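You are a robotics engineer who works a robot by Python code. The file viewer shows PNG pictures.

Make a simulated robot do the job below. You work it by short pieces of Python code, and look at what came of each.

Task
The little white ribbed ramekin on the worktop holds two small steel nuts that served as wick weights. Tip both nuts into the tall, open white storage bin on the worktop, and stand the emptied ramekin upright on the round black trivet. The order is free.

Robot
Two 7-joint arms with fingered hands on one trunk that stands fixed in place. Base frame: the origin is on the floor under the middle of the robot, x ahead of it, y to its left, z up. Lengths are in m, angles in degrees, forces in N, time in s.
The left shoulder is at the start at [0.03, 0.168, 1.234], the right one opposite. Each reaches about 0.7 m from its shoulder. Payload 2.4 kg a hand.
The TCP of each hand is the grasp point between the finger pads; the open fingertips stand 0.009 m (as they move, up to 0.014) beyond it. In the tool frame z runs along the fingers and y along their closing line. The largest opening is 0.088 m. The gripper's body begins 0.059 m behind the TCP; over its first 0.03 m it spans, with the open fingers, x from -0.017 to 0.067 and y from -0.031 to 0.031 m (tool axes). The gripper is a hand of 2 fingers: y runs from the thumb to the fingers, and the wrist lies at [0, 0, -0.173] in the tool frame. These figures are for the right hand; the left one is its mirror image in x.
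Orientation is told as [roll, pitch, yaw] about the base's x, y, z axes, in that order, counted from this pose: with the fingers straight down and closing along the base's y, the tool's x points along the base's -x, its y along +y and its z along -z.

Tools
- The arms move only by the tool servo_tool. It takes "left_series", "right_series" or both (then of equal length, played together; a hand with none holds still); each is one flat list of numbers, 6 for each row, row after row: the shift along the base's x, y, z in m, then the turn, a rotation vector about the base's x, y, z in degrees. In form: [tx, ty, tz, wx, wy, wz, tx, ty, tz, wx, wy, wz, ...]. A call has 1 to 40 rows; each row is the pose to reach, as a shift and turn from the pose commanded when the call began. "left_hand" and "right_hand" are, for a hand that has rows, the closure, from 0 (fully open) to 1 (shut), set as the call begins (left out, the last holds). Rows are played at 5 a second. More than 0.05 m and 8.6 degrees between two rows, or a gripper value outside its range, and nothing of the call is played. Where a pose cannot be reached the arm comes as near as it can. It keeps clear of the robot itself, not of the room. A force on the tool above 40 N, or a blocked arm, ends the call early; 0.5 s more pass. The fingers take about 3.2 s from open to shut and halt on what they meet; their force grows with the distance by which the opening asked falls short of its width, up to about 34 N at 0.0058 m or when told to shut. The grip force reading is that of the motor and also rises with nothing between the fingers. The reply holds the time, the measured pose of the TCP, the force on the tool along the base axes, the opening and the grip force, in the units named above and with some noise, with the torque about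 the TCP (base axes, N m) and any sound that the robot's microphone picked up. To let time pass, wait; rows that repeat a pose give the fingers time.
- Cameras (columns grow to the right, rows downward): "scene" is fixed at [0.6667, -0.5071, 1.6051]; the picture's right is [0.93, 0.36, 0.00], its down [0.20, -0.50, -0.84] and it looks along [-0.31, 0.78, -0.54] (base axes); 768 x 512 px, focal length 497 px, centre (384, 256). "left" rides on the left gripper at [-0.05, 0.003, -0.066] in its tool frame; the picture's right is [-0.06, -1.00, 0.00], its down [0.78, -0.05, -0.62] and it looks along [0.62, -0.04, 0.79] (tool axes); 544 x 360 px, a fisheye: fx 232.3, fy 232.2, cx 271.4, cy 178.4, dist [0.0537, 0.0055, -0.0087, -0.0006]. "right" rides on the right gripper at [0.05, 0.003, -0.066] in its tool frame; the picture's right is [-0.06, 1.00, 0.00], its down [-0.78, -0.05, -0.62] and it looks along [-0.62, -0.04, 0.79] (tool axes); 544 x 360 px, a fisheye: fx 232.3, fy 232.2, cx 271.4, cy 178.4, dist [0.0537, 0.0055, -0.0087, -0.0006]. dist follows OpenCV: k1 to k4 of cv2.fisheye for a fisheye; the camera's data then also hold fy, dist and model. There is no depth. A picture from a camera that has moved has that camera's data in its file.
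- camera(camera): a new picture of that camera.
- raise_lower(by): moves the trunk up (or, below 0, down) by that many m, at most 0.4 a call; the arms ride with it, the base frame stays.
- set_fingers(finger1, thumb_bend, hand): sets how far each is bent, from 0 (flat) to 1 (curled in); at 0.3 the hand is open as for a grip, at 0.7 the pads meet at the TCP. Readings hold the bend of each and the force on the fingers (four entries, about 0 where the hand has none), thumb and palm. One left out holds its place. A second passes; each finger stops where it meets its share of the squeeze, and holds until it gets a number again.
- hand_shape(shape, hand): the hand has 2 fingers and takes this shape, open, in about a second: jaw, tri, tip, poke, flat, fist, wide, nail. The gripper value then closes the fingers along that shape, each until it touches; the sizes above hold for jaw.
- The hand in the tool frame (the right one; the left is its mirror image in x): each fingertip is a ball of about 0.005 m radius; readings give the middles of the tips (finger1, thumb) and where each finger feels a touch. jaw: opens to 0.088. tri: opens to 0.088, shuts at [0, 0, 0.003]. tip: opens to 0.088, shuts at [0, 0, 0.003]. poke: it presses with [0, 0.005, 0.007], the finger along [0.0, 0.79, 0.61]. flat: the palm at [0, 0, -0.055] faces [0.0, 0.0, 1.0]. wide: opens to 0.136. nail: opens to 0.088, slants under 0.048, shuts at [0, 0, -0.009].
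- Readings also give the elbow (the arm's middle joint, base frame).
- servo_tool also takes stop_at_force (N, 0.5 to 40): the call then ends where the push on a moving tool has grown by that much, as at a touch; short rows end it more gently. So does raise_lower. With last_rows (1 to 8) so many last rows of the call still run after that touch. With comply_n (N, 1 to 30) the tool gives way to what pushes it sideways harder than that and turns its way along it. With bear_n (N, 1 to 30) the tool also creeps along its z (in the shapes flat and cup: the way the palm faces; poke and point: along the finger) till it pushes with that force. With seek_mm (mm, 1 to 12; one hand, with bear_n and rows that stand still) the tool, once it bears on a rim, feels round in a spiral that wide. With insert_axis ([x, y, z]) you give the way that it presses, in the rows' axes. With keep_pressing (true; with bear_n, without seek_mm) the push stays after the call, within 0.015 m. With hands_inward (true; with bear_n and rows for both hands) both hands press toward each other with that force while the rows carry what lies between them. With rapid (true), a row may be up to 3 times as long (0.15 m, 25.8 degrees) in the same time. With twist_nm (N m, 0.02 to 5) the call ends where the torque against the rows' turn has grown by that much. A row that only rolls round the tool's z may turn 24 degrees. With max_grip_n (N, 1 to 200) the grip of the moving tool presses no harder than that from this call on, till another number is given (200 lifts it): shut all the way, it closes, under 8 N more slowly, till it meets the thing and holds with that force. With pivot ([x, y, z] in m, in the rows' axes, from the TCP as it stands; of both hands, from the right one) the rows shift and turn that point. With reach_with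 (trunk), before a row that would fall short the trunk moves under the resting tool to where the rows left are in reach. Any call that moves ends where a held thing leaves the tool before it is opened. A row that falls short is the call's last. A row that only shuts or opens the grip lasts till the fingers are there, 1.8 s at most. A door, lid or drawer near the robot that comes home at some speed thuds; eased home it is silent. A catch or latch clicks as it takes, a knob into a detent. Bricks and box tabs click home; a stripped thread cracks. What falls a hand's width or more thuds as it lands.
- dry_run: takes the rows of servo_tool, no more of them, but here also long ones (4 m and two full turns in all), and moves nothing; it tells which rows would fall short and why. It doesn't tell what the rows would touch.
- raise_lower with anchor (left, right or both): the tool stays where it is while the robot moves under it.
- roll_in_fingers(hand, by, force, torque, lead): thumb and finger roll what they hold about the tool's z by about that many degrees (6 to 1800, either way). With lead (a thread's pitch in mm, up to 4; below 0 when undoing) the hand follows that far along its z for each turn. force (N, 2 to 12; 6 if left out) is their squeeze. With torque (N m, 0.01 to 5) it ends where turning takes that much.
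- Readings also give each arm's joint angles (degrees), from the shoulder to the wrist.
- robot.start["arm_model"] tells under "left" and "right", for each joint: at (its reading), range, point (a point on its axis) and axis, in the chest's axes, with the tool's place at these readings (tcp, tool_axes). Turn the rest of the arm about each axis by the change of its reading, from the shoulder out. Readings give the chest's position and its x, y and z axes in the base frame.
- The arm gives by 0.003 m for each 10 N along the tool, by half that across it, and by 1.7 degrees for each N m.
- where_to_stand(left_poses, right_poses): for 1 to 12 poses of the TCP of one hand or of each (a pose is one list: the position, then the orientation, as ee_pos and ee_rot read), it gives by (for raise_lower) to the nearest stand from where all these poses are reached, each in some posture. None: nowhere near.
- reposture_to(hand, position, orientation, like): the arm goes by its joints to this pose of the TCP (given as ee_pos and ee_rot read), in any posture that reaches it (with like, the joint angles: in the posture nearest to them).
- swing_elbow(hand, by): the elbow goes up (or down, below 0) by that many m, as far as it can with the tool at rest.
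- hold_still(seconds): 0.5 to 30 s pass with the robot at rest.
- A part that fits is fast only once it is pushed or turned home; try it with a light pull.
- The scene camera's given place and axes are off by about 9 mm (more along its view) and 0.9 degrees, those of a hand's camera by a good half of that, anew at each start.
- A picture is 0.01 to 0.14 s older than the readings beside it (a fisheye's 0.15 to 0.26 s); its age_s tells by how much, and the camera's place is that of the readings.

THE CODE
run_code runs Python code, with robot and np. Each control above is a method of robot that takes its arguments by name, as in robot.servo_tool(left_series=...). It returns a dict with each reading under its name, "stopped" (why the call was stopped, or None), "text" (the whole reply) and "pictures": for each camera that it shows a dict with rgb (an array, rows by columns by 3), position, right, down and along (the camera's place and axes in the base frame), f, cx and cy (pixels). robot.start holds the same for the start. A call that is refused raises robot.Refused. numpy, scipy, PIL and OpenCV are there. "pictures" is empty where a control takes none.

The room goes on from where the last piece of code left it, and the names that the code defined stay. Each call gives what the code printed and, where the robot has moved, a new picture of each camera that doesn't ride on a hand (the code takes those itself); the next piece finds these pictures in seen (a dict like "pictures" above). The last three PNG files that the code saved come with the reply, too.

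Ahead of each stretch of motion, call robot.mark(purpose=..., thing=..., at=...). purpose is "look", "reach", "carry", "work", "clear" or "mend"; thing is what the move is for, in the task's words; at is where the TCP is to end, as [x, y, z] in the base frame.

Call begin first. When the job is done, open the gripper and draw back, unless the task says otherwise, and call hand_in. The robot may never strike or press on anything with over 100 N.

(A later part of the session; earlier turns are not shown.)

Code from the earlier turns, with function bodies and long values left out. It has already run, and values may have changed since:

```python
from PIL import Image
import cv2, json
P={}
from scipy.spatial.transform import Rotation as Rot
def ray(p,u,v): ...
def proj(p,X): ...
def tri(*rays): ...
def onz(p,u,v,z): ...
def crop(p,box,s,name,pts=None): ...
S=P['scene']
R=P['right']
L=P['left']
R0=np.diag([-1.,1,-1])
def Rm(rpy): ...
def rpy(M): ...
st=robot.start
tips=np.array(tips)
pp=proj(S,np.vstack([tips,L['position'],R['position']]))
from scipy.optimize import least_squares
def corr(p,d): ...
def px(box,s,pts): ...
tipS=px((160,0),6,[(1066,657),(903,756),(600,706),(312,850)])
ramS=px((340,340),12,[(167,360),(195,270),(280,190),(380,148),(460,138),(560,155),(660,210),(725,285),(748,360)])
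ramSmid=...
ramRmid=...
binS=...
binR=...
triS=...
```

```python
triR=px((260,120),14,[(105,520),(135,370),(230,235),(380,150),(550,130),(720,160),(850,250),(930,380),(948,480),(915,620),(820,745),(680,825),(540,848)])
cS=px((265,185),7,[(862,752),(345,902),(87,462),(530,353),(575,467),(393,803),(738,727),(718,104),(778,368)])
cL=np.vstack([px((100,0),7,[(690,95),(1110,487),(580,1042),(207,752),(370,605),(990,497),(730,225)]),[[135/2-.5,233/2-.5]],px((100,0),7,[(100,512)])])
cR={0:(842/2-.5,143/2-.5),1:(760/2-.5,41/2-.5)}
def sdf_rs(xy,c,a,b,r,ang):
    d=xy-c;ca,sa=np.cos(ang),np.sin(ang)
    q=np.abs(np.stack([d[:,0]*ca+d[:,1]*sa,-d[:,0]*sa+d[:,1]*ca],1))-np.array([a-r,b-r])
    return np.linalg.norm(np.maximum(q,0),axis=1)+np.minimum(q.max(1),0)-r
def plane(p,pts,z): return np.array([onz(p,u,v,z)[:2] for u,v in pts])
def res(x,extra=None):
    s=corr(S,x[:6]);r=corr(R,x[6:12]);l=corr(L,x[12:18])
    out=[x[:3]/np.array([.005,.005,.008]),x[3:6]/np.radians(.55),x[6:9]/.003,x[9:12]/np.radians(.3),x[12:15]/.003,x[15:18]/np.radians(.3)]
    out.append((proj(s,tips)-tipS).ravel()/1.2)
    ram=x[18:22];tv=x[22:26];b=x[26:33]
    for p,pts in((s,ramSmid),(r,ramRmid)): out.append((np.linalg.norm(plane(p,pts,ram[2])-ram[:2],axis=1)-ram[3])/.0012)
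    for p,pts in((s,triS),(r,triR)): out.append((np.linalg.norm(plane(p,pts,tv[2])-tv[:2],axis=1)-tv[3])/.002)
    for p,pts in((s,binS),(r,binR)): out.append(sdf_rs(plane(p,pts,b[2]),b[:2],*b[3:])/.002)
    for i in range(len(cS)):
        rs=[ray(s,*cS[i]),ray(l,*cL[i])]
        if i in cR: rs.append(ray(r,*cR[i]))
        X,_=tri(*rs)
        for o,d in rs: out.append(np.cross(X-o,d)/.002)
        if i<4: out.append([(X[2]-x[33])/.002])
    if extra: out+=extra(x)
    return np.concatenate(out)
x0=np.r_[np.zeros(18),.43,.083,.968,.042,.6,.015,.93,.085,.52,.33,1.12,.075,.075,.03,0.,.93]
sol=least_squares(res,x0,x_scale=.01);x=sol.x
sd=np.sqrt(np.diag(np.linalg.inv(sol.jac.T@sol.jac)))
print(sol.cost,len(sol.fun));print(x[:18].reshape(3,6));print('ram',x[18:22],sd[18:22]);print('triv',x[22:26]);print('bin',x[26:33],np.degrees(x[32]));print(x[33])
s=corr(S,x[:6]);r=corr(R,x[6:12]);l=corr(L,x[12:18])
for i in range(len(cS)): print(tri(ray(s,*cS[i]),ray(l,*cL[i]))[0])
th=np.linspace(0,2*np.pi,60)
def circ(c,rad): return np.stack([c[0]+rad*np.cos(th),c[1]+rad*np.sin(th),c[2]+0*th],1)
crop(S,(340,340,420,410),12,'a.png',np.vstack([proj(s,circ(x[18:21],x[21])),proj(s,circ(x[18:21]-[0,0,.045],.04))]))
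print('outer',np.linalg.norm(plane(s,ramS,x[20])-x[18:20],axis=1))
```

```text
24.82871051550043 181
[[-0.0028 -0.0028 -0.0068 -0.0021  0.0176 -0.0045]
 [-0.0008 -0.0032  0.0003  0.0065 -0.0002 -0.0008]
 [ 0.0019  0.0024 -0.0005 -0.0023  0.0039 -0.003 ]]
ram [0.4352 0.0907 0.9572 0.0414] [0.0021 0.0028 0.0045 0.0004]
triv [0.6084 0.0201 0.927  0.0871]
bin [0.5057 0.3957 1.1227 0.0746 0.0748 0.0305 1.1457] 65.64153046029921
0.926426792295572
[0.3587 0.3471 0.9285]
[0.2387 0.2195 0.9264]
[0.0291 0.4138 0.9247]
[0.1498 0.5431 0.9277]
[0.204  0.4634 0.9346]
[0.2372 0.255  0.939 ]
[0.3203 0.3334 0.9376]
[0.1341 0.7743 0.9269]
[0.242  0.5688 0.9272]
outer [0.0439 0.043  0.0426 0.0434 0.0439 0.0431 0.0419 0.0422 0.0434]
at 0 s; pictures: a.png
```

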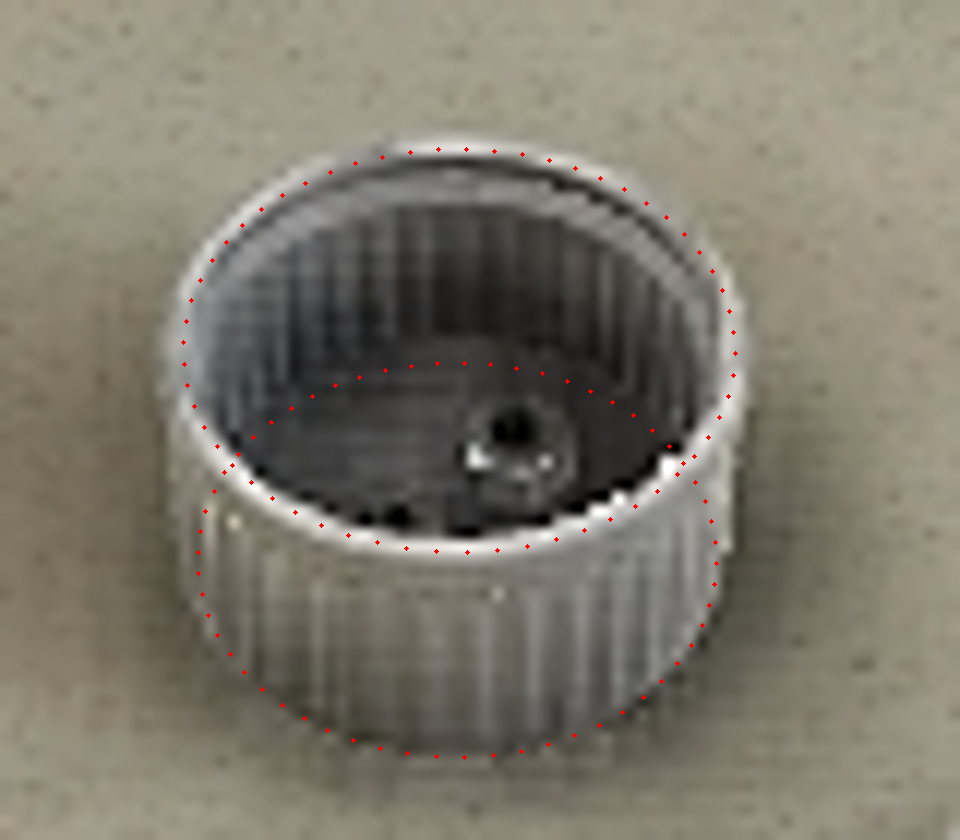

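```python
am=st['arm_model']['left'];q0=np.array(am['at']);rng=np.array(am['range'])
AX=np.array(am['axis']);PT=np.array(am['point'])
CH=np.array(st['chest axes']).T;CP=np.array(st['chest position'])
def fk(q,CP=CP,CH=CH):
    Rr=np.eye(3);t=np.zeros(3);pts=[];axs=[]
    for i in range(7):
        pts.append(Rr@PT[i]+t);axs.append(Rr@AX[i])
        Ri=Rot.from_rotvec(AX[i]/np.linalg.norm(AX[i])*np.radians(q[i]-q0[i])).as_matrix()
        t=t+Rr@(PT[i]-Ri@PT[i]);Rr=Rr@Ri
    p=Rr@np.array(am['tcp'])+t;M=Rr@np.array(am['tool_axes']).T
    return CH@p+CP,CH@M,np.array(pts)@CH.T+CP,np.array(axs)@CH.T
print(fk(q0)[:3])
def ik(p,M,q,it=40,k=0.0,CP=CP):
    q=np.array(q,float)
    for _ in range(it):
        a,B,pts,axs=fk(q,CP)
        e=np.r_[p-a,.3*Rot.from_matrix(M@B.T).as_rotvec()]
        J=np.vstack([np.cross(axs,a-pts).T,.3*axs.T])
        Ji=J.T@np.linalg.inv(J@J.T+1e-4*np.eye(6))
        u=(q-rng.mean(1))/(np.ptp(rng,axis=1)/2)
        dq=Ji@e-(np.eye(7)-Ji@J)@(k*u**3)
        q=np.clip(q+np.degrees(dq),rng[:,0],rng[:,1])
    return q,np.linalg.norm(e),pts
def interp(p0,M0,p1,M1,n):
    w=Rot.from_matrix(M1@M0.T).as_rotvec()
    return [(p0+(p1-p0)*i/n,Rot.from_rotvec(w*i/n).as_matrix()@M0) for i in range(1,n+1)]
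def Rz(a): return Rot.from_euler('z',a,degrees=True).as_matrix()
def tilt(az,t): # lip toward azimuth az goes down
    ax=np.array([-np.sin(np.radians(az)),np.cos(np.radians(az)),0]);return Rot.from_rotvec(ax*np.radians(t)).as_matrix()
def follow(path,q,k=.05,pr=0):
    me=0
    for i,(p,M) in enumerate(path):
        q,e,pts=ik(p,M,q,12,k);me=max(me,e)
        if pr and (i%pr==pr-1): print('   ',q.round(0),round(e,4),pts[3].round(2))
    return q,me,pts
p0=np.array(st['left_ee_pos']);M0=Rm(st['left_ee_rot'])
G=np.array([.435,.091,.935])
for yaw in [-35,-10]:
    Mg=Rm([0,-60,yaw]);q,e,pts=follow(interp(p0,M0,G,Mg,20),q0);print('grasp',yaw,q.round(0),e,pts[3],pts[5])
    for y2 in [0,25]:
        M1=Rm([0,-60,y2]);B=np.array([.5,.39,1.2])
        q1,e,pts=follow(interp(G,Mg,B,M1,15),q);print(' bin',y2,q1.round(0),round(e,4),pts[3],pts[5])
        for ph in [-90,-60,60,90]:
            path=[(B,tilt(y2+ph,t)@M1) for t in np.arange(5,131,5)]
            q2,e,pts=follow(path,q1);print('  pour',ph,q2.round(0),round(e,4),pts[3].round(2),pts[5].round(2),path[-1][1][:,2].round(2))
# wall, shelf, step
for n,(u,v),z in [('wall foot',(600,330),.91),('wall foot2',(520,262),.91),('wall foot3',(685,400),.91),('plate',(566,356),.925),('front',(340,400),.91)]: print(n,onz(s,u,v,z),onz(s,u,v,z)[:2]@[.68,.733])
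print('step',tri(ray(s,716,389),ray(r,712/2,484/2)))
```

```text
(array([0.2943, 0.1966, 1.3707]), array([[-1.    , -0.001 ,  0.0017],
       [-0.001 ,  1.    , -0.0001],
       [-0.0017, -0.0002, -1.    ]]), array([[0.0297, 0.1026, 1.2347],
       [0.0296, 0.1667, 1.2346],
       [0.0543, 0.2239, 1.2867],
       [0.1289, 0.3393, 1.4196],
       [0.1874, 0.307 , 1.4713],
       [0.294 , 0.1967, 1.5439],
       [0.2942, 0.1966, 1.4888]]))
grasp -35 [  30.   48.  -57.  107. -159.   28.  -58.] 4.207472917254012e-05 [0.1368 0.3511 1.0663] [0.3122 0.177  1.0216]
 bin 0 [  54.   73.  -31.   94. -115.   54.  -74.] 0.0 [0.1182 0.4206 1.1951] [0.35   0.39   1.2866]
  pour -90 [ 127.   61. -147.  113. -164.   80.  -81.] 0.2288 [0.16 0.4  1.3 ] [0.34 0.27 1.18] [0.87 0.38 0.32]
  pour -60 [ 115.   40. -135.   85. -151.  102. -111.] 0.0 [0.24 0.33 1.3 ] [0.44 0.23 1.2 ] [ 0.32  0.95 -0.01]
  pour 60 [ 80.  43. -20.  21. -67. 113. -33.] 0.227 [0.15 0.4  1.17] [0.35 0.5  1.29] [ 0.32 -0.95 -0.01]
  pour 90 [ 24.  58.  -4.  77. -18.  33. -62.] 0.0 [0.11 0.39 1.11] [0.35 0.46 1.14] [ 0.87 -0.38  0.32]
 bin 25 [  61.   66.  -38.  101. -144.   74.  -42.] 0.0 [0.1479 0.4067 1.1871] [0.3641 0.3267 1.2866]
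  pour -90 [ 121.   43. -147.   98. -164.   97.  -82.] 0.0791 [0.22 0.34 1.31] [0.4  0.24 1.17] [0.62 0.71 0.32]
  pour -60 [ 106.   23. -138.   51. -132.  109. -115.] 0.0 [0.28 0.26 1.28] [0.52 0.22 1.2 ] [-0.11  0.99 -0.01]
  pour 60 [ 62.  64. -42.  49. -26.  68. -34.] 0.0 [0.16 0.4  1.18] [0.38 0.52 1.2 ] [ 0.69 -0.72 -0.01]
  pour 90 [  19.   36.   16.   96. -110.   15.    3.] 0.0001 [0.12 0.33 1.04] [0.34 0.39 1.14] [0.95 0.02 0.32]
grasp -10 [  54.   45.  -91.  115. -164.   62.   -1.] 0.1515535734425347 [0.1942 0.3381 1.1028] [0.2777 0.112  1.0325]
 bin 0 [  60.   75.  -40.   94. -113.   51.  -72.] 0.1331 [0.1145 0.4233 1.2063] [0.35   0.39   1.2866]
  pour -90 [ 127.   61. -147.  113. -164.   80.  -81.] 0.2288 [0.16 0.4  1.3 ] [0.34 0.27 1.18] [0.87 0.38 0.32]
  pour -60 [ 115.   40. -135.   85. -151.  102. -111.] 0.0 [0.24 0.33 1.3 ] [0.44 0.23 1.2 ] [ 0.32  0.95 -0.01]
  pour 60 [ 48.  62.   2.  70. -49. 109.  -7.] 0.3225 [0.23 0.34 1.31] [0.41 0.51 1.34] [ 0.32 -0.95 -0.01]
  pour 90 [ 24.  59.  -6.  77. -14.  32. -64.] 0.0 [0.11 0.4  1.11] [0.35 0.46 1.14] [ 0.87 -0.38  0.32]
 bin 25 [  77.   71.  -60.  101. -140.   69.  -35.] 0.1347 [0.1391 0.4149 1.2185] [0.3641 0.3267 1.2866]
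  pour -90 [ 121.   43. -147.   98. -164.   97.  -82.] 0.0791 [0.22 0.34 1.31] [0.4  0.24 1.17] [0.62 0.71 0.32]
  pour -60 [ 106.   23. -138.   51. -132.  109. -115.] 0.0 [0.28 0.26 1.28] [0.52 0.22 1.2 ] [-0.11  0.99 -0.01]
  pour 60 [ 63.  64. -44.  49. -25.  68. -35.] 0.0 [0.16 0.4  1.19] [0.38 0.52 1.2 ] [ 0.69 -0.72 -0.01]
  pour 90 [  19.   37.   15.   96. -111.   14.    4.] 0.0001 [0.11 0.33 1.04] [0.34 0.39 1.14] [0.95 0.02 0.32]
wall foot [0.8206 0.412  0.91  ] 0.8599563656762479
wall foot2 [0.6241 0.6181 0.91  ] 0.8774352913386747
wall foot3 [0.9676 0.2643 0.91  ] 0.8516628246140223
plate [0.7555 0.2854 0.925 ] 0.7229491883638043
front [0.384  0.0361 0.91  ] 0.2875493602685201
step (array([1.0009, 0.2591, 0.9562]), [np.float64(0.000929182781971306), np.float64(0.0009291827819710622)])
at 0 s; pictures: none, as the robot has not moved
```

```python
Lt=dict(L);Lt['position']=M0.T@(L['position']-p0)
for k in ['right','down','along']:Lt[k]=M0.T@L[k]
print(Lt['position'])
def onx(p,u,v,xx):
    o,d=ray(p,u,v);return o+d*(xx-o[0])/d[0]
for n,(u,v),xx in [('PIP f',(255,440),-.007),('DIP f',(265,343),-.006),('tip f',(292,320),0),('PIP t',(824,455),-.007),('DIP t',(812,367),-.006),('tip t',(788,345),0),('base f',(335,670),0),('base t',(750,660),0),('in f',(308,440),0),('in t',(766,450),0),('in f tip',(319,325),0),('in t tip',(761,347),0),('in f dip',(312,375),0),('in t dip',(766,395),0),('in f prox',(357,570),0),('in t prox',(722,565),0)]:
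    print(n,onx(Lt,u/2-.5,v/2-.5,xx))
crop(L,(90,135,220,360),5,'a.png');crop(L,(330,135,460,360),5,'b.png')
# from the scene: right hand, plane x=0.3015
for n,(u,v) in [('f base',(487,440)),('f PIP',(555,555)),('f DIP',(585,645)),('f tip',(600,706)),('t base',(356,465)),('t PIP',(320,640)),('t DIP',(312,765)),('t tip',(312,850))]:
    print(n,onx(s,160+u/6-.5,v/6-.5,.3015)-np.array(st['right_ee_pos']))
print('handle',tri(ray(s,265+430/7,185+620/7),ray(l,100+830/7,560/7)),tri(ray(s,265+635/7,185+582/7),ray(l,100+645/7,372/7)))
```

```text
[-0.0505  0.0025 -0.0643]
PIP f [-0.007   0.0373 -0.029 ]
DIP f [-0.006   0.047  -0.0071]
tip f [0.     0.0507 0.0087]
PIP t [-0.007  -0.0395 -0.0274]
DIP t [-0.006  -0.0483 -0.006 ]
tip t [ 0.     -0.0526  0.0091]
base f [ 0.      0.0208 -0.0535]
base t [ 0.     -0.0234 -0.0517]
in f [ 0.      0.0342 -0.0222]
in t [ 0.     -0.0355 -0.0202]
in f tip [0.     0.0439 0.0073]
in t tip [ 0.     -0.0454  0.0076]
in f dip [ 0.      0.0392 -0.0077]
in t dip [ 0.     -0.0406 -0.0072]
in f prox [ 0.      0.021  -0.0414]
in t prox [ 0.     -0.0227 -0.0393]
f base [0.     0.0222 0.0557]
f PIP [0.     0.0395 0.0299]
f DIP [0.     0.046  0.0101]
f tip [ 0.      0.0486 -0.0033]
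t base [ 0.     -0.0177  0.0594]
t PIP [ 0.     -0.0356  0.0325]
t DIP [ 0.     -0.0436  0.0118]
t tip [ 0.     -0.0477 -0.0029]
handle (array([0.2294, 0.2959, 0.9799]), [np.float64(0.0028884002492430283), np.float64(0.0028884002492429663)]) (array([0.2804, 0.3478, 0.9742]), [np.float64(0.00038113054571001627), np.float64(0.0003811305457100121)])
at 0 s; pictures: a.png, b.png
```

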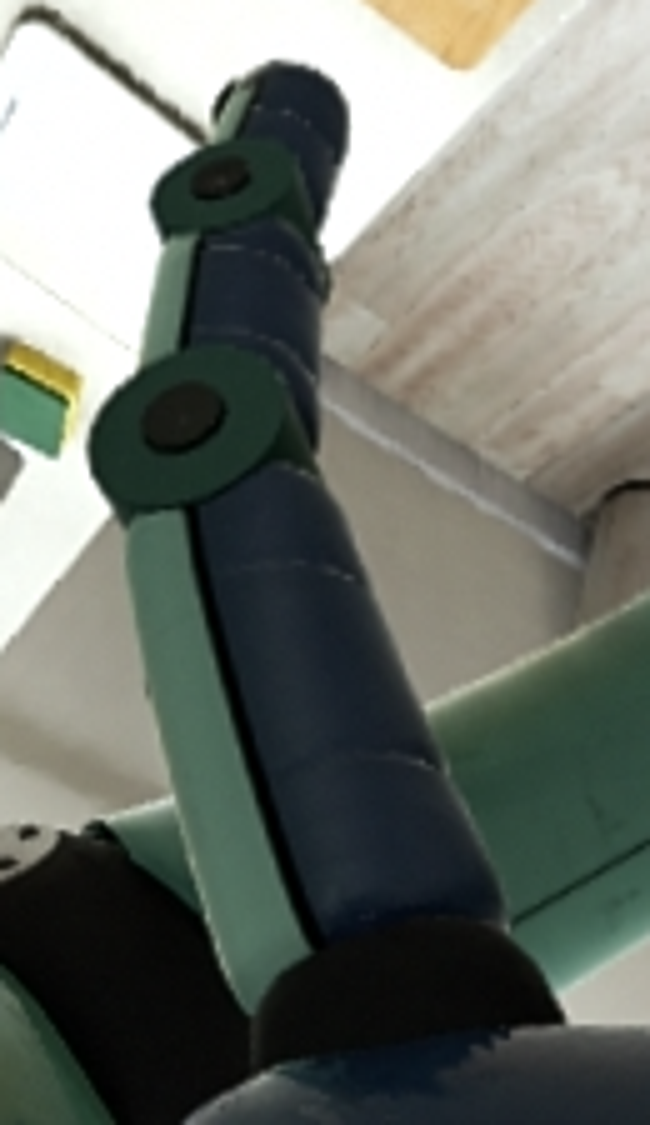

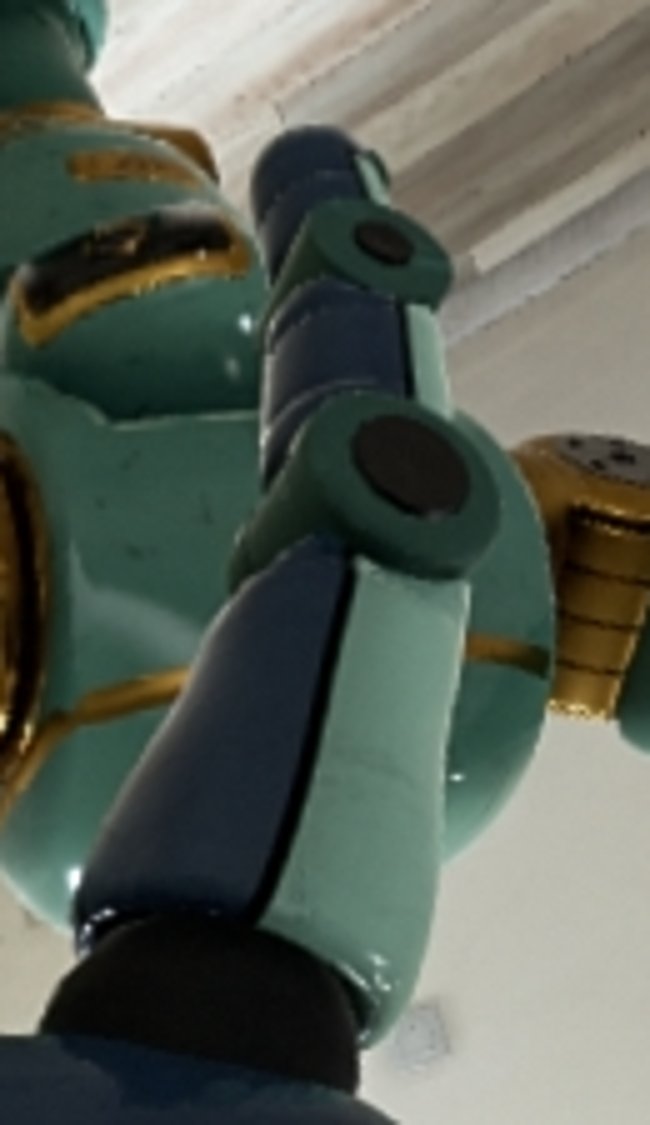

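```python
RAM=x[18:21].copy();TRV=x[22:25].copy();BIN=x[26:29].copy();BANG=x[32]
AG=50.;RW=.0395;DEP=.018
def Mt(psi,al,rho=0): return Rm([0,-(90-al),psi])@Rot.from_euler('z',rho,degrees=True).as_matrix()
def rows(path,p,M):
    return [float(v) for a,B in path for v in np.r_[a-p,Rot.from_matrix(B@M.T).as_rotvec(degrees=True)]]
PSI=-48
Mg=Mt(PSI,AG);print(Mg)
Gp=RAM-RW*Mg[:,1]-[0,0,DEP]
c_t=Mg.T@(RAM-Gp);u_t=Mg.T@[0,0,1.]
print(Gp,c_t,u_t, Mt(PSI,0,-90)[:,1])
def lip(M):
    u=M@u_t;g=np.array([0,0,-1.]);d=g-u*(g@u);d/=max(np.linalg.norm(d),1e-9)
    return M@c_t+.041*d,np.degrees(np.arccos(u[2])),u
pre=Gp-.05*Mg[:,2]+[0,0,.03]
for psb in [-25,-40]:
    path=interp(p0,M0,pre,Mg,4)+[(Gp,Mg),(Gp+[0,0.02,.15],Mg),(np.array([.43,.2,1.2]),Mt(psb,AG))]
    for f in np.linspace(0,1,8):
        M=Mt(psb,AG-62*f,-140*f);lp,t,u=lip(M)
        print(round(t),lp,u)
        path.append((np.array([.46,.36,1.23]),M))
    path+=path[-2:-9:-2]+[(TRV+[0,0,.046]-Mg@c_t+[0,0,.1],Mg),(TRV+[0,0,.046]-Mg@c_t,Mg)]
    print(robot.dry_run(left_series=rows(path,p0,M0))['text'])
    q=q0;a,B=p0,M0
    for b,M in path:
        q,e,pts=follow(interp(a,B,b,M,6),q,k=.01);a,B=b,M;print('  ',b,q.round(0),round(e,4),pts[3].round(2))
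```

```text
[[-0.5126  0.7431  0.4301]
 [ 0.5693  0.6691 -0.4777]
 [-0.6428  0.     -0.766 ]]
[0.4059 0.0643 0.9392] [-0.0116  0.0395 -0.0138] [-0.6428  0.     -0.766 ] [-0.  0. -1.]
code8:14: RuntimeWarning: invalid value encountered in arccos
  return M@c_t+.041*d,np.degrees(np.arccos(u[2])),u
Traceback (most recent call last):
  File "code8", line 20, in <module>
    print(round(t),lp,u)
          ~~~~~^^^
ValueError: cannot convert float NaN to integer
at 0 s; pictures: none, as the robot has not moved
```

```python
def lip(M):
    u=M@u_t;g=np.array([0,0,-1.]);d=g-u*(g@u);d/=max(np.linalg.norm(d),1e-6)
    return M@c_t+.041*d,np.degrees(np.arccos(np.clip(u[2],-1,1))),u
for psb in [-25,-40]:
    path=interp(p0,M0,pre,Mg,4)+[(Gp,Mg),(Gp+[0,0.02,.15],Mg),(np.array([.43,.2,1.2]),Mt(psb,AG))]
    for f in np.linspace(0,1,8):
        M=Mt(psb,AG-62*f,-140*f);lp,t,u=lip(M)
        print(round(t),lp,u)
        path.append((np.array([.46,.36,1.23]),M))
    path+=path[-2:-9:-2]+[(TRV+[0,0,.046]-Mg@c_t+[0,0,.1],Mg),(TRV+[0,0,.046]-Mg@c_t,Mg)]
    print(robot.dry_run(left_series=rows(path,p0,M0))['text'])
    q=q0;a,B=p0,M0
    for b,M in path:
        q,e,pts=follow(interp(a,B,b,M,6),q,k=.01);a,B=b,M;print('  ',b,q.round(0),round(e,4),pts[3].round(2))
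```

```text
0 [0.0167 0.0358 0.018 ] [-0.  0.  1.]
16 [-0.0033  0.0805 -0.0045] [-0.0697  0.2751  0.9589]
34 [-0.0131  0.075  -0.0297] [-0.1739  0.537   0.8255]
53 [-0.0179  0.0601 -0.0534] [-0.286   0.7476  0.5995]
72 [-0.0177  0.0374 -0.0713] [-0.379   0.8752  0.3008]
92 [-0.0136  0.0103 -0.0803] [-0.4334  0.9005 -0.0348]
111 [-0.0075 -0.017  -0.0789] [-0.442   0.8203 -0.3629]
130 [-0.0013 -0.0402 -0.0678] [-0.4117  0.6479 -0.6409]
every row is in reach
left fingertips at the last pose, as now bent (base frame): [[0.616, 0.024, 0.952], [0.543, -0.043, 0.952]]
   [0.3193 0.1714 1.2793] [ 141.   55. -102.  111.  -58.   97.  -45.] 0.0 [0.15 0.37 1.36]
   [0.341  0.1437 1.1887] [123.  61. -98. 126. -77.  79. -48.] 0.0 [0.16 0.39 1.31]
   [0.3627 0.1159 1.0981] [ 103.   63.  -99.  131. -101.   60.  -54.] 0.0 [0.18 0.39 1.26]
   [0.3843 0.0882 1.0075] [  82.   59. -100.  123. -124.   41.  -61.] 0.0 [0.19 0.38 1.2 ]
   [0.4059 0.0643 0.9392] [  68.   49.  -95.  110. -132.   37.  -62.] 0.0 [0.21 0.35 1.15]
   [0.4059 0.0843 1.0892] [  85.   57.  -84.  122. -106.   53.  -70.] 0.0 [0.2  0.38 1.22]
   [0.43 0.2  1.2 ] [ 97.  68. -75. 115. -95.  71. -66.] 0.0 [0.15 0.41 1.25]
   [0.46 0.36 1.23] [  98.   73.  -70.   82.  -82.   77. -104.] 0.0 [0.13 0.42 1.25]
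   [0.46 0.36 1.23] [ 93.  78. -68.  88. -78.  66. -86.] 0.0 [0.11 0.43 1.25]
   [0.46 0.36 1.23] [ 88.  83. -66.  92. -73.  54. -69.] 0.0 [0.09 0.43 1.24]
   [0.46 0.36 1.23] [ 82.  86. -66.  95. -66.  41. -55.] 0.0 [0.07 0.44 1.24]
   [0.46 0.36 1.23] [ 76.  89. -66.  97. -52.  28. -48.] 0.0 [0.06 0.44 1.24]
   [0.46 0.36 1.23] [ 72.  91. -67.  98. -24.  19. -56.] 0.0 [0.05 0.44 1.24]
   [0.46 0.36 1.23] [ 69.  91. -70.  98.  20.  19. -80.] 0.0 [0.05 0.44 1.23]
   [0.46 0.36 1.23] [ 65.  90. -71.  97.  48.  27. -89.] 0.0 [0.06 0.44 1.23]
   [0.46 0.36 1.23] [ 65.  91. -66.  98.  20.  19. -80.] 0.0 [0.05 0.44 1.24]
   [0.46 0.36 1.23] [ 67.  89. -56.  97. -52.  29. -48.] 0.0 [0.06 0.44 1.24]
   [0.46 0.36 1.23] [ 75.  82. -51.  92. -76.  56. -68.] 0.0 [0.09 0.43 1.23]
   [0.46 0.36 1.23] [  86.   71.  -53.   82.  -87.   82. -104.] 0.0 [0.14 0.41 1.24]
   [ 0.5791 -0.0063  1.055 ] [  78.   15.  -71.   56. -102.   55. -102.] 0.0 [0.29 0.21 1.18]
   [ 0.5791 -0.0063  0.955 ] [  70.    9.  -74.   42.  -98.   43. -114.] 0.0 [0.28 0.18 1.14]
0 [0.0254 0.0303 0.018 ] [-0.  0.  1.]
16 [ 0.0176  0.0786 -0.0045] [0.0038 0.2838 0.9589]
34 [ 0.0068  0.0758 -0.0297] [-0.029   0.5637  0.8255]
53 [-0.0018  0.0626 -0.0534] [-0.0827  0.7961  0.5995]
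72 [-0.0074  0.0407 -0.0713] [-0.1395  0.9434  0.3008]
92 [-0.0105  0.0135 -0.0803] [-0.1855  0.982  -0.0348]
111 [-0.0117 -0.0145 -0.0789] [-0.2146  0.9068 -0.3629]
130 [-0.0117 -0.0385 -0.0678] [-0.23    0.7323 -0.6409]
every row is in reach
left fingertips at the last pose, as now bent (base frame): [[0.616, 0.024, 0.952], [0.543, -0.043, 0.952]]
   [0.3193 0.1714 1.2793] [ 141.   55. -102.  111.  -58.   97.  -45.] 0.0 [0.15 0.37 1.36]
   [0.341  0.1437 1.1887] [123.  61. -98. 126. -77.  79. -48.] 0.0 [0.16 0.39 1.31]
   [0.3627 0.1159 1.0981] [ 103.   63.  -99.  131. -101.   60.  -54.] 0.0 [0.18 0.39 1.26]
   [0.3843 0.0882 1.0075] [  82.   59. -100.  123. -124.   41.  -61.] 0.0 [0.19 0.38 1.2 ]
   [0.4059 0.0643 0.9392] [  68.   49.  -95.  110. -132.   37.  -62.] 0.0 [0.21 0.35 1.15]
   [0.4059 0.0843 1.0892] [  85.   57.  -84.  122. -106.   53.  -70.] 0.0 [0.2  0.38 1.22]
   [0.43 0.2  1.2 ] [ 96.  69. -74. 109. -83.  68. -88.] 0.0 [0.15 0.41 1.25]
   [0.46 0.36 1.23] [  98.   69.  -69.   72.  -73.   83. -124.] 0.0 [0.15 0.41 1.26]
   [0.46 0.36 1.23] [  93.   74.  -66.   76.  -66.   74. -107.] 0.0 [0.13 0.42 1.25]
   [0.46 0.36 1.23] [ 87.  78. -64.  78. -58.  65. -92.] 0.0 [0.11 0.43 1.24]
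   [0.46 0.36 1.23] [ 81.  81. -63.  81. -48.  56. -80.] 0.0 [0.1  0.43 1.23]
   [0.46 0.36 1.23] [ 75.  83. -62.  82. -34.  48. -71.] 0.0 [0.09 0.43 1.23]
   [0.46 0.36 1.23] [ 68.  84. -61.  83. -17.  44. -66.] 0.0 [0.08 0.43 1.23]
   [0.46 0.36 1.23] [ 62.  84. -59.  83.   2.  42. -63.] 0.0 [0.08 0.43 1.22]
   [0.46 0.36 1.23] [ 56.  83. -58.  82.  18.  45. -59.] 0.0 [0.08 0.43 1.21]
   [0.46 0.36 1.23] [ 59.  84. -56.  83.   1.  42. -63.] 0.0 [0.08 0.43 1.22]
   [0.46 0.36 1.23] [ 68.  83. -54.  82. -36.  49. -70.] 0.0 [0.09 0.43 1.23]
   [0.46 0.36 1.23] [ 78.  76. -53.  78. -62.  67. -91.] 0.0 [0.12 0.42 1.23]
   [0.46 0.36 1.23] [  90.   67.  -56.   72.  -78.   87. -123.] 0.0 [0.15 0.41 1.24]
   [ 0.5791 -0.0063  1.055 ] [  79.   15.  -74.   56. -100.   54. -102.] 0.0 [0.29 0.21 1.18]
   [ 0.5791 -0.0063  0.955 ] [  70.    9.  -76.   42.  -97.   43. -114.] 0.0 [0.28 0.18 1.14]
at 0 s; pictures: scene
```

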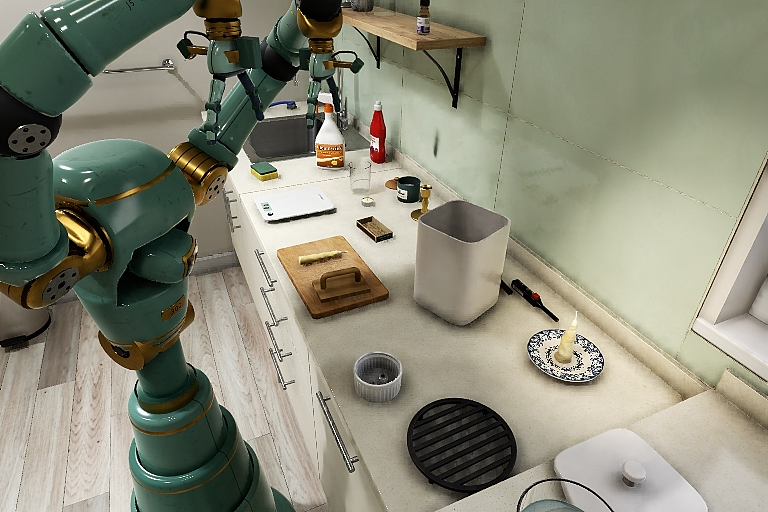

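```python
def ease(n): 
    t=np.arange(1,n+1)/n;return t*t*(3-2*t)
def seg(pa,Ma,pb,Mb,n):
    w=Rot.from_matrix(Mb@Ma.T).as_rotvec()
    return [(pa+(pb-pa)*f,Rot.from_rotvec(w*f).as_matrix()@Ma) for f in ease(n)]
cur=[p0.copy(),M0.copy()]
def show(o):
    print('stopped',o['stopped']);print('\n'.join(t for t in o['text'].split('\n') if not t.startswith('right')))
def play(path,**k):
    o=robot.servo_tool(left_series=rows(path,*cur),**k);cur[0],cur[1]=path[-1][0].copy(),path[-1][1].copy();show(o);print('aim',cur[0],rpy(cur[1]));return o
def cam(c,name=None,sc=2):
    p=robot.camera(camera=c)['pictures'][c]
    if name: Image.fromarray(p['rgb']).resize((p['rgb'].shape[1]*sc,p['rgb'].shape[0]*sc),Image.BICUBIC).save(name)
    return p
pre=Gp-.035*Mg[:,2]+[0,0,.035]
robot.mark(purpose='reach',thing='white ribbed ramekin',at=Gp.tolist())
o=play(seg(p0,M0,pre,Mg,14),left_hand=.52)
import time;time.sleep(.4)
L1=cam('left');l1=corr(L1,x[12:18])
crop(L1,(0,0,544,360),2,'a.png',proj(l1,circ(RAM,.0414)))
```

```text
stopped None
time_s: 3.8
left_ee_pos: [0.3907, 0.0773, 1.0008]
left_ee_rot: [-0.2, -40.2, -47.8]
left_ft_force: [0.1, -0.5, -0.4]
left_wrist_torque: [0.01, -0.01, -0.02]
left_width: 0.0418
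left_grip_force: 0.1
left_shape: jaw
left_bend: [0.51, 0.51]
left_finger forces: [0.1, 0.0, 0.0, 0.0, 0.0, 0.0]
left_fingertips: [[0.0001, 0.0262, 0.0043], [-0.0001, -0.0268, 0.0034]]
left_joint angles: [101.3, 50.9, -124.1, 122.3, -131.6, 30.3, -43.4]
left_elbow: [0.2187, 0.3637, 1.2474]
left joints allow a turn about the tool's z of: [160.0, -300.0]
trunk travel left (down, up): [-0.463, 0.387]
chest position: [0.0134, -0.0001, 1.2348]
chest axes: [[0.9991, 0.0, -0.0434], [0.0, 1.0, -0.0008], [0.0434, 0.0008, 0.9991]]
aim [0.3908 0.081  1.001 ] [  0. -40. -48.]
at 4 s; pictures: scene, a.png
```

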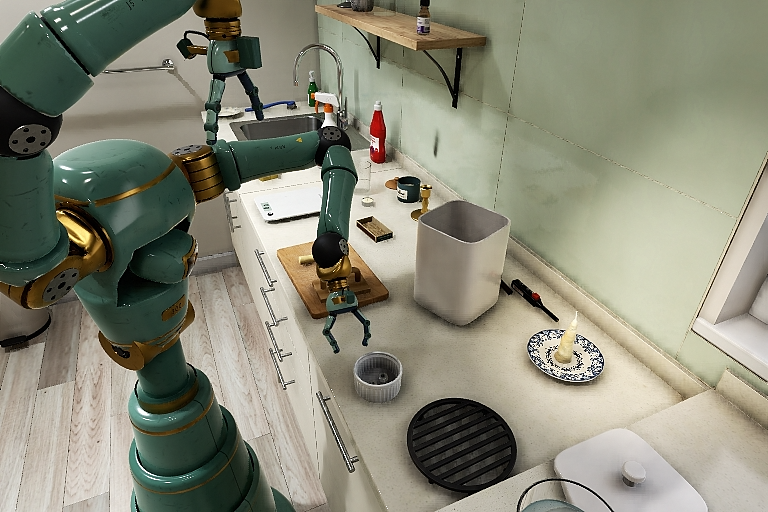

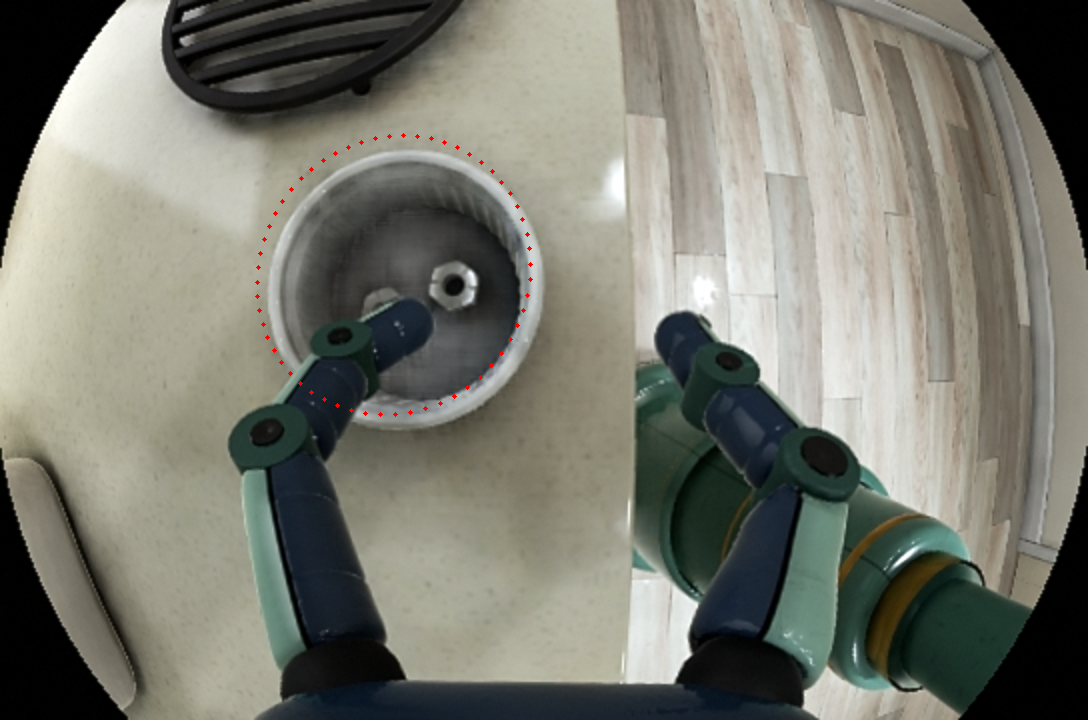

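```python
def avgcam(c,n=4):
    ps=[cam(c) for _ in range(n)];p=dict(ps[-1])
    for k in ['position','right','down','along']: p[k]=np.mean([q[k] for q in ps],0)
    p['rgb']=np.mean([q['rgb'] for q in ps],0).astype(np.uint8)
    print([q['position'] for q in ps]);return p
L1=avgcam('left');S1=seen['scene']
print('tcp from cam',L1['position']-Rm(o['left_ee_rot'])@[-.05,.003,-.066])
crop(L1,(120,60,290,230),7,'a.png');crop(L1,(70,0,250,70),7,'b.png')
tips1=np.array([np.array(o['left_ee_pos'])+Rm(o['left_ee_rot'])@np.array(t) for t in o['left_fingertips']])
crop(S1,(310,285,410,405),10,'c.png',proj(s,tips1))
print(proj(l1,tips1)*2,proj(L1,tips1)*2)
```

```text
[array([0.3895, 0.0835, 1.0833]), array([0.3895, 0.0835, 1.0833]), array([0.3895, 0.0835, 1.0833]), array([0.3895, 0.0835, 1.0833])]
tcp from cam [0.3901 0.0781 1.0006]
[[393.8613 309.7865]
 [671.1131 326.5706]] [[404.0597 323.3649]
 [683.2213 339.5263]]
at 4 s; pictures: a.png, b.png, c.png
```

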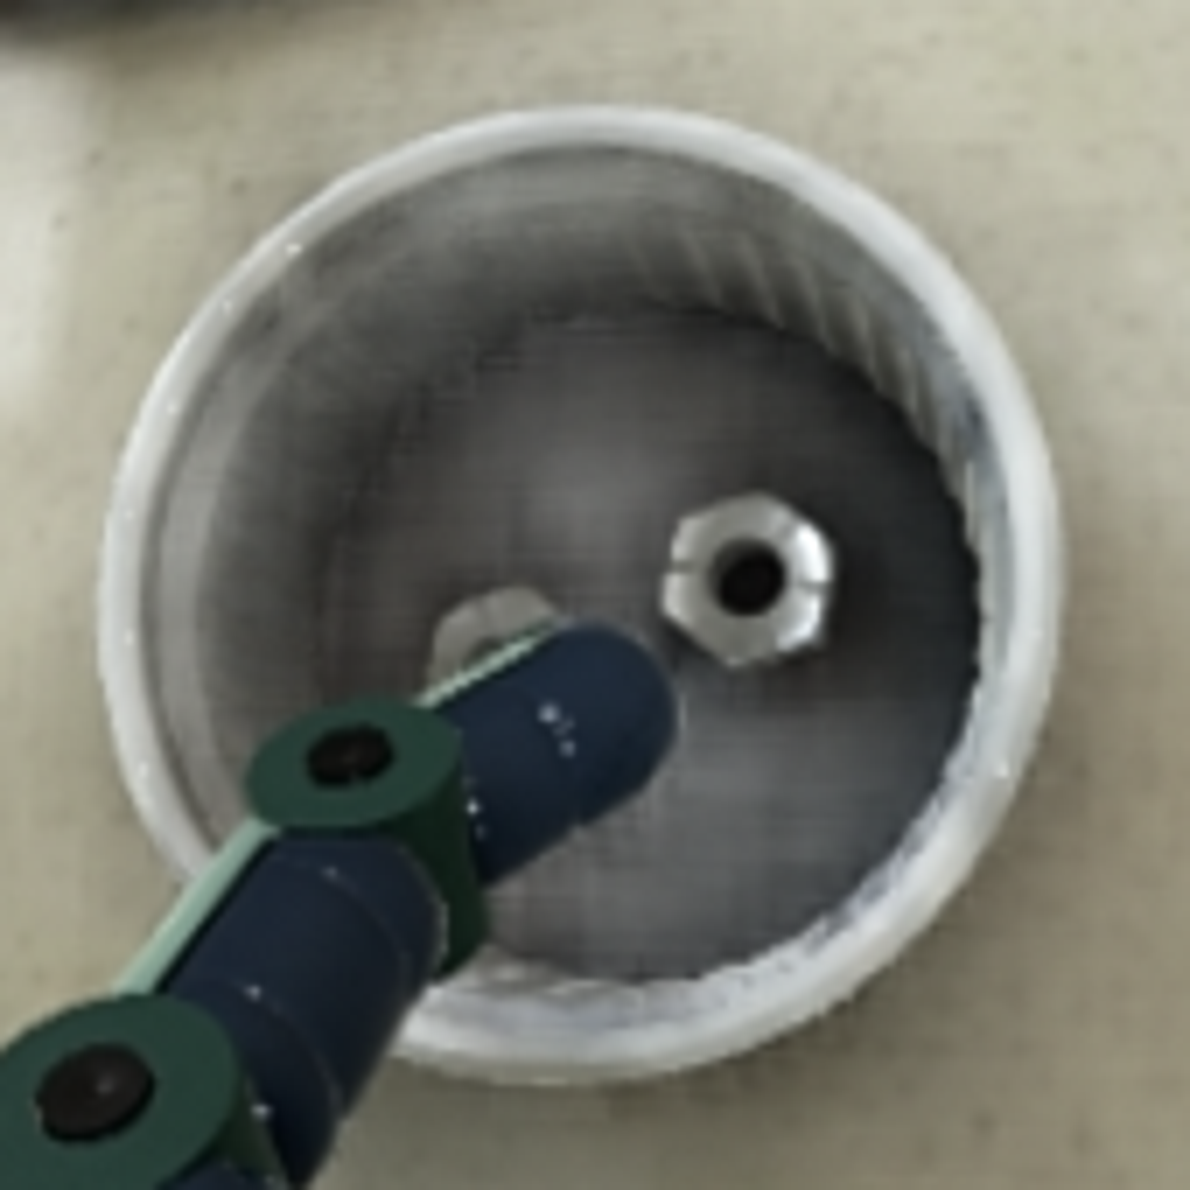

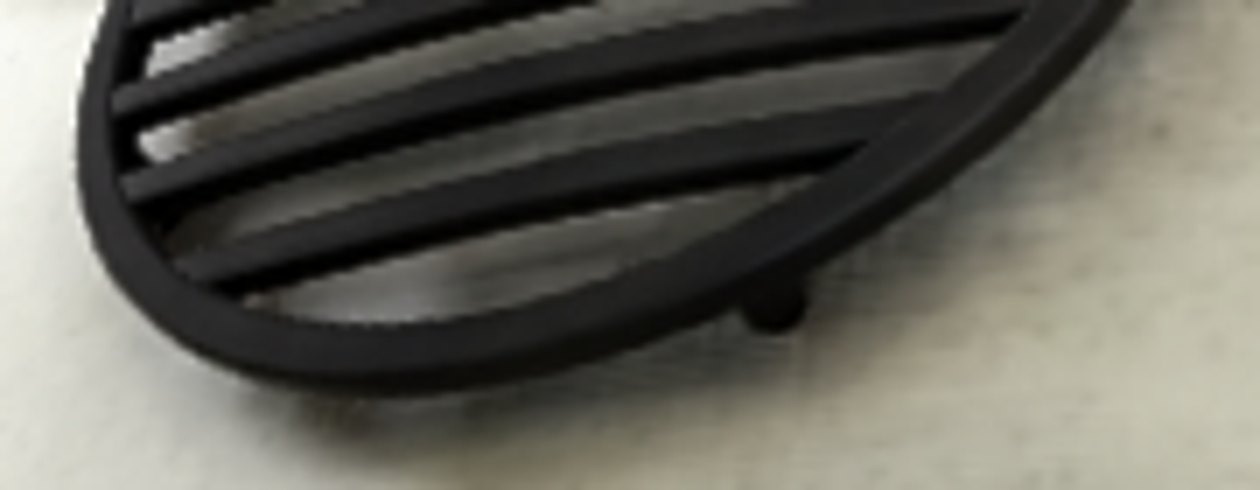

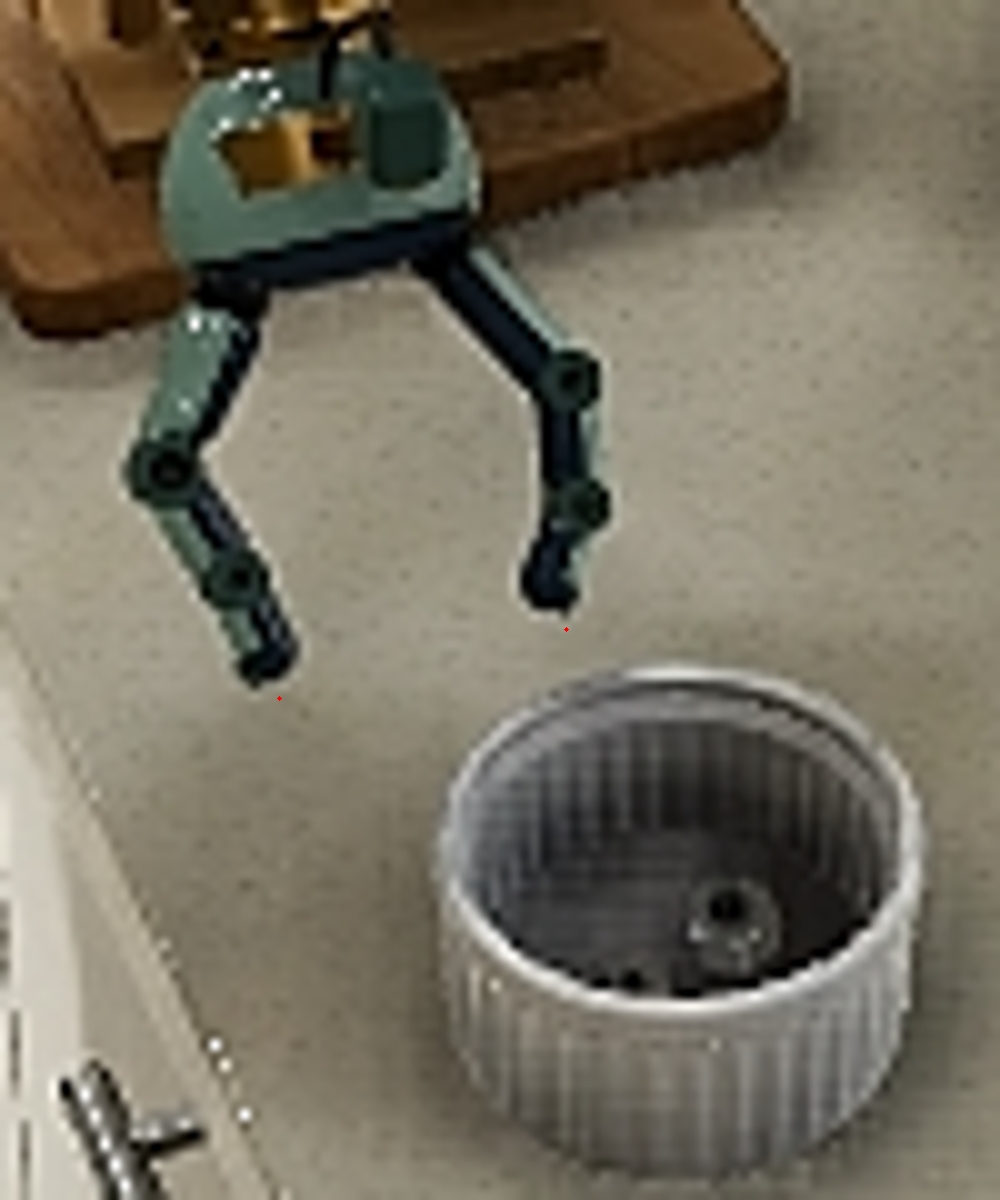

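```python
ramL1=px((120,60),7,[(118,620),(135,490),(190,365),(300,245),(440,158),(590,125),(730,145),(860,215),(970,340),(1030,490),(1035,640),(990,790),(890,935),(740,1030),(580,1055),(440,1035)])
triL1=px((70,0),7,[(103,10),(80,140),(100,250),(170,330),(270,370),(380,378),(520,355),(680,295),(850,210),(1000,105),(1095,10)])
tipS1=px((310,285),10,[(548,585),(270,657)]);tipL1=np.array([[120+600/7-.5,60+703/7-.5],[683/2-.5,339/2-.5]])
tcp1=np.array([.3904,.0777,1.0007]);Mo=Rm(o['left_ee_rot'])
tips1=np.array([tcp1+Mo@np.array(t) for t in [[0,.0262,.004],[0,-.0268,.0037]]])
L1['position']=tcp1+Mo@[-.05,.003,-.066]
def extra(x):
    s=corr(S,x[:6]);l1=corr(L1,x[34:40]);ram=x[18:22];tv=x[22:26]
    return [x[34:37]/.003,x[37:40]/np.radians(.35),(x[37:40]-x[15:18])/np.radians(.25),
      (proj(s,tips1)-tipS1).ravel()/.6,(proj(l1,tips1)-tipL1).ravel()/2,
      (np.linalg.norm(plane(l1,ramL1,ram[2])-ram[:2],axis=1)-ram[3])/.0006,
      (np.linalg.norm(plane(l1,triL1,tv[2])-tv[:2],axis=1)-tv[3])/.0015]
sol=least_squares(lambda x:res(x,extra),np.r_[x[:34],np.zeros(6)],x_scale=.01);x=sol.x
sd=np.sqrt(np.diag(np.linalg.inv(sol.jac.T@sol.jac)))
print(sol.cost,len(sol.fun));print(x[:18].reshape(3,6),x[34:]);print('ram',x[18:22],sd[18:22]);print('triv',x[22:26]);print('bin',x[26:33],np.degrees(x[32]));print(x[33])
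s=corr(S,x[:6]);r=corr(R,x[6:12]);l1=corr(L1,x[34:40]);DL=x[34:40].copy()
RAM=x[18:21].copy();TRV=x[22:25].copy();BIN=x[26:29].copy();BANG=x[32]
print('nut',tri(ray(l1,120+750/7-.5,60+577/7-.5),ray(r,295+366/14-.5,70+355/14-.5),ray(s,340+398/12-.5,340+517/12-.5)))
print('foot',onz(l1,70+775/7,320/7,.91),onz(l1,70+775/7,320/7,.905))
for z in [.035,.04]: print('floor r',np.linalg.norm(plane(l1,px((120,60),7,[(700,312),(870,380),(975,560),(965,720),(820,925),(650,975),(330,600),(430,390)]),RAM[2]-z)-RAM[:2],axis=1))
print('step r',np.linalg.norm(plane(l1,px((120,60),7,[(200,620),(230,460),(400,265),(590,210),(800,255),(955,430)]),RAM[2]-.01)-RAM[:2],axis=1))
crop(L1,(0,0,544,360),2,'a.png',np.vstack([proj(l1,circ(RAM,x[21])),proj(l1,circ(TRV,x[25]))]))
```

```text
38.66109174724903 225
[[ 0.0012 -0.0005 -0.0188 -0.0041  0.0155 -0.0037]
 [-0.0007 -0.0048 -0.0019  0.0064 -0.0019 -0.0026]
 [ 0.0001  0.002   0.0002 -0.0024  0.0032 -0.0034]] [-0.0014  0.0009 -0.0005 -0.0027  0.003  -0.0024]
ram [0.4363 0.0928 0.9458 0.0424] [0.0006 0.0006 0.0011 0.0003]
triv [0.6136 0.0196 0.9169 0.0888]
bin [0.5084 0.4044 1.1146 0.0759 0.0764 0.0311 1.1462] 65.67496721177349
0.9154630900016505
nut (array([0.4303, 0.0804, 0.9172]), [np.float64(0.00044017464499868683), np.float64(0.000890070088084439), np.float64(0.001069783836684281)])
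foot [0.5254 0.0495 0.91  ] [0.5293 0.0485 0.905 ]
floor r [0.0369 0.0376 0.0375 0.0369 0.0374 0.0369 0.0361 0.0379]
floor r [0.0385 0.0386 0.0377 0.0367 0.0372 0.0371 0.0384 0.0403]
step r [0.0392 0.0396 0.0392 0.0383 0.0385 0.0381]
at 4 s; pictures: a.png
```

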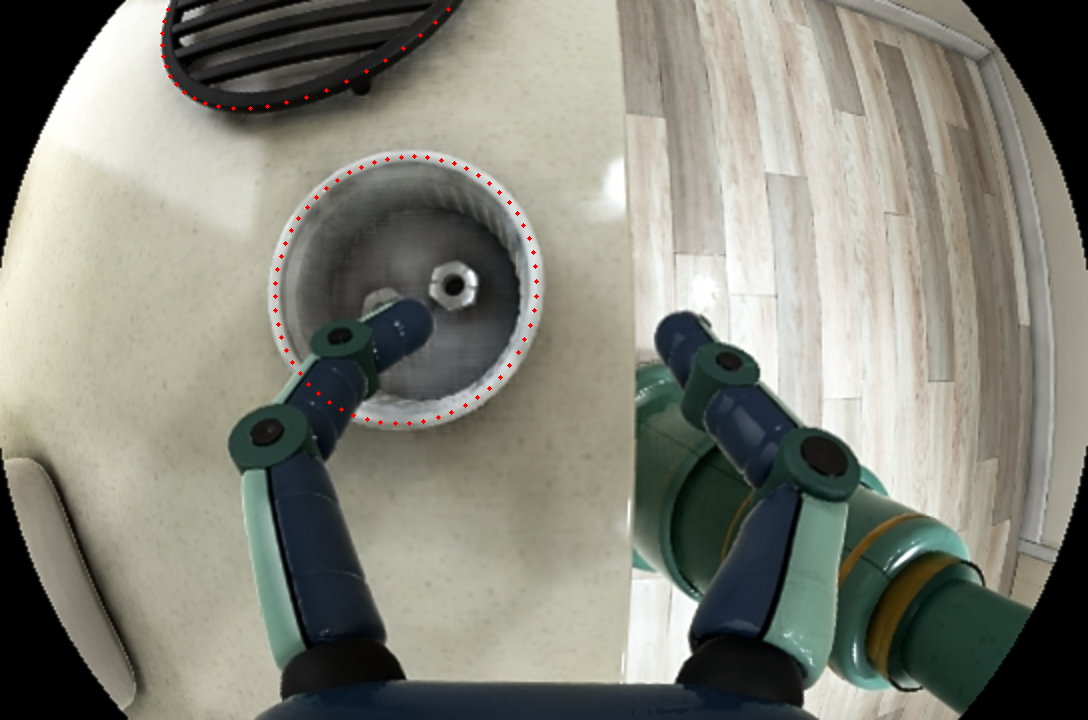

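```python
cur[0]=tcp1.copy()
RW=.0405
Gp=RAM-RW*Mg[:,1]-[0,0,.019]-.003*Mg[:,2]
c_t=Mg.T@(RAM-Gp)
def bez(ps,f):
    ps=[np.array(p,float) for p in ps]
    while len(ps)>1: ps=[a+(b-a)*f for a,b in zip(ps,ps[1:])]
    return ps[0]
robot.mark(purpose='reach',thing='white ribbed ramekin',at=Gp.tolist())
o=play([(bez([cur[0],Gp+[0,0,.035],Gp],f),Mg) for f in ease(7)],left_hand=.7)
if o['stopped'] is None and np.linalg.norm(o['left_ft_force'])<3 and np.linalg.norm(np.array(o['left_ee_pos'])-Gp)<.004:
    o=play([(Gp,Mg)],left_hand=1.)
time.sleep(.3)
L2=cam('left','a.png');S2=cam('scene');crop(S2,(310,300,420,410),9,'b.png')
```

```text
stopped None
time_s: 5.7
left_ee_pos: [0.404, 0.0689, 0.9291]
left_ee_rot: [-0.2, -40.1, -47.9]
left_ft_force: [-0.6, 0.2, -0.6]
left_wrist_torque: [0.02, 0.0, -0.01]
left_width: 0.0258
left_grip_force: 0.0
left_shape: jaw
left_bend: [0.58, 0.58]
left_finger forces: [0.1, 0.0, 0.1, 0.0, 0.0, 0.0]
left_fingertips: [[-0.0003, 0.0181, 0.0035], [-0.0002, -0.02, 0.0026]]
left_joint angles: [85.1, 45.5, -119.3, 110.3, -143.4, 26.5, -40.1]
left_elbow: [0.2331, 0.344, 1.1971]
left joints allow a turn about the tool's z of: [160.0, -300.0]
trunk travel left (down, up): [-0.463, 0.387]
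chest position: [0.0139, 0.0011, 1.2339]
chest axes: [[0.9991, 0.0, -0.0434], [0.0, 1.0, -0.0007], [0.0434, 0.0007, 0.9991]]
aim [0.4049 0.0671 0.9291] [  0. -40. -48.]
stopped None
time_s: 7.5
left_ee_pos: [0.4039, 0.0692, 0.9291]
left_ee_rot: [-0.1, -40.1, -47.8]
left_ft_force: [0.3, 0.6, 0.4]
left_mean force: [-0.03, 0.14, 0.22]
left_wrist_torque: [0.03, -0.04, 0.09]
left_width: 0.0055
left_grip_force: 33.9
left_shape: jaw
left_bend: [0.71, 0.68]
left_finger forces: [28.6, 0.0, 0.0, 0.0, 28.0, 0.0]
left_fingertips: [[0.0004, 0.0045, 0.0019], [0.0005, -0.0045, 0.001]]
left_touch: [[-0.0014, 0.0038, 0.0032], [-0.0007, -0.002, 0.0012]]
left_joint angles: [85.0, 45.6, -119.2, 110.4, -143.6, 26.7, -40.0]
left_elbow: [0.2307, 0.3428, 1.1943]
left joints allow a turn about the tool's z of: [160.0, -300.0]
trunk travel left (down, up): [-0.463, 0.387]
chest position: [0.0139, 0.0013, 1.2339]
chest axes: [[0.9991, 0.0, -0.0434], [0.0, 1.0, -0.0009], [0.0434, 0.0009, 0.9991]]
aim [0.4049 0.0671 0.9291] [  0. -40. -48.]
at 8 s; pictures: scene, a.png, b.png
```

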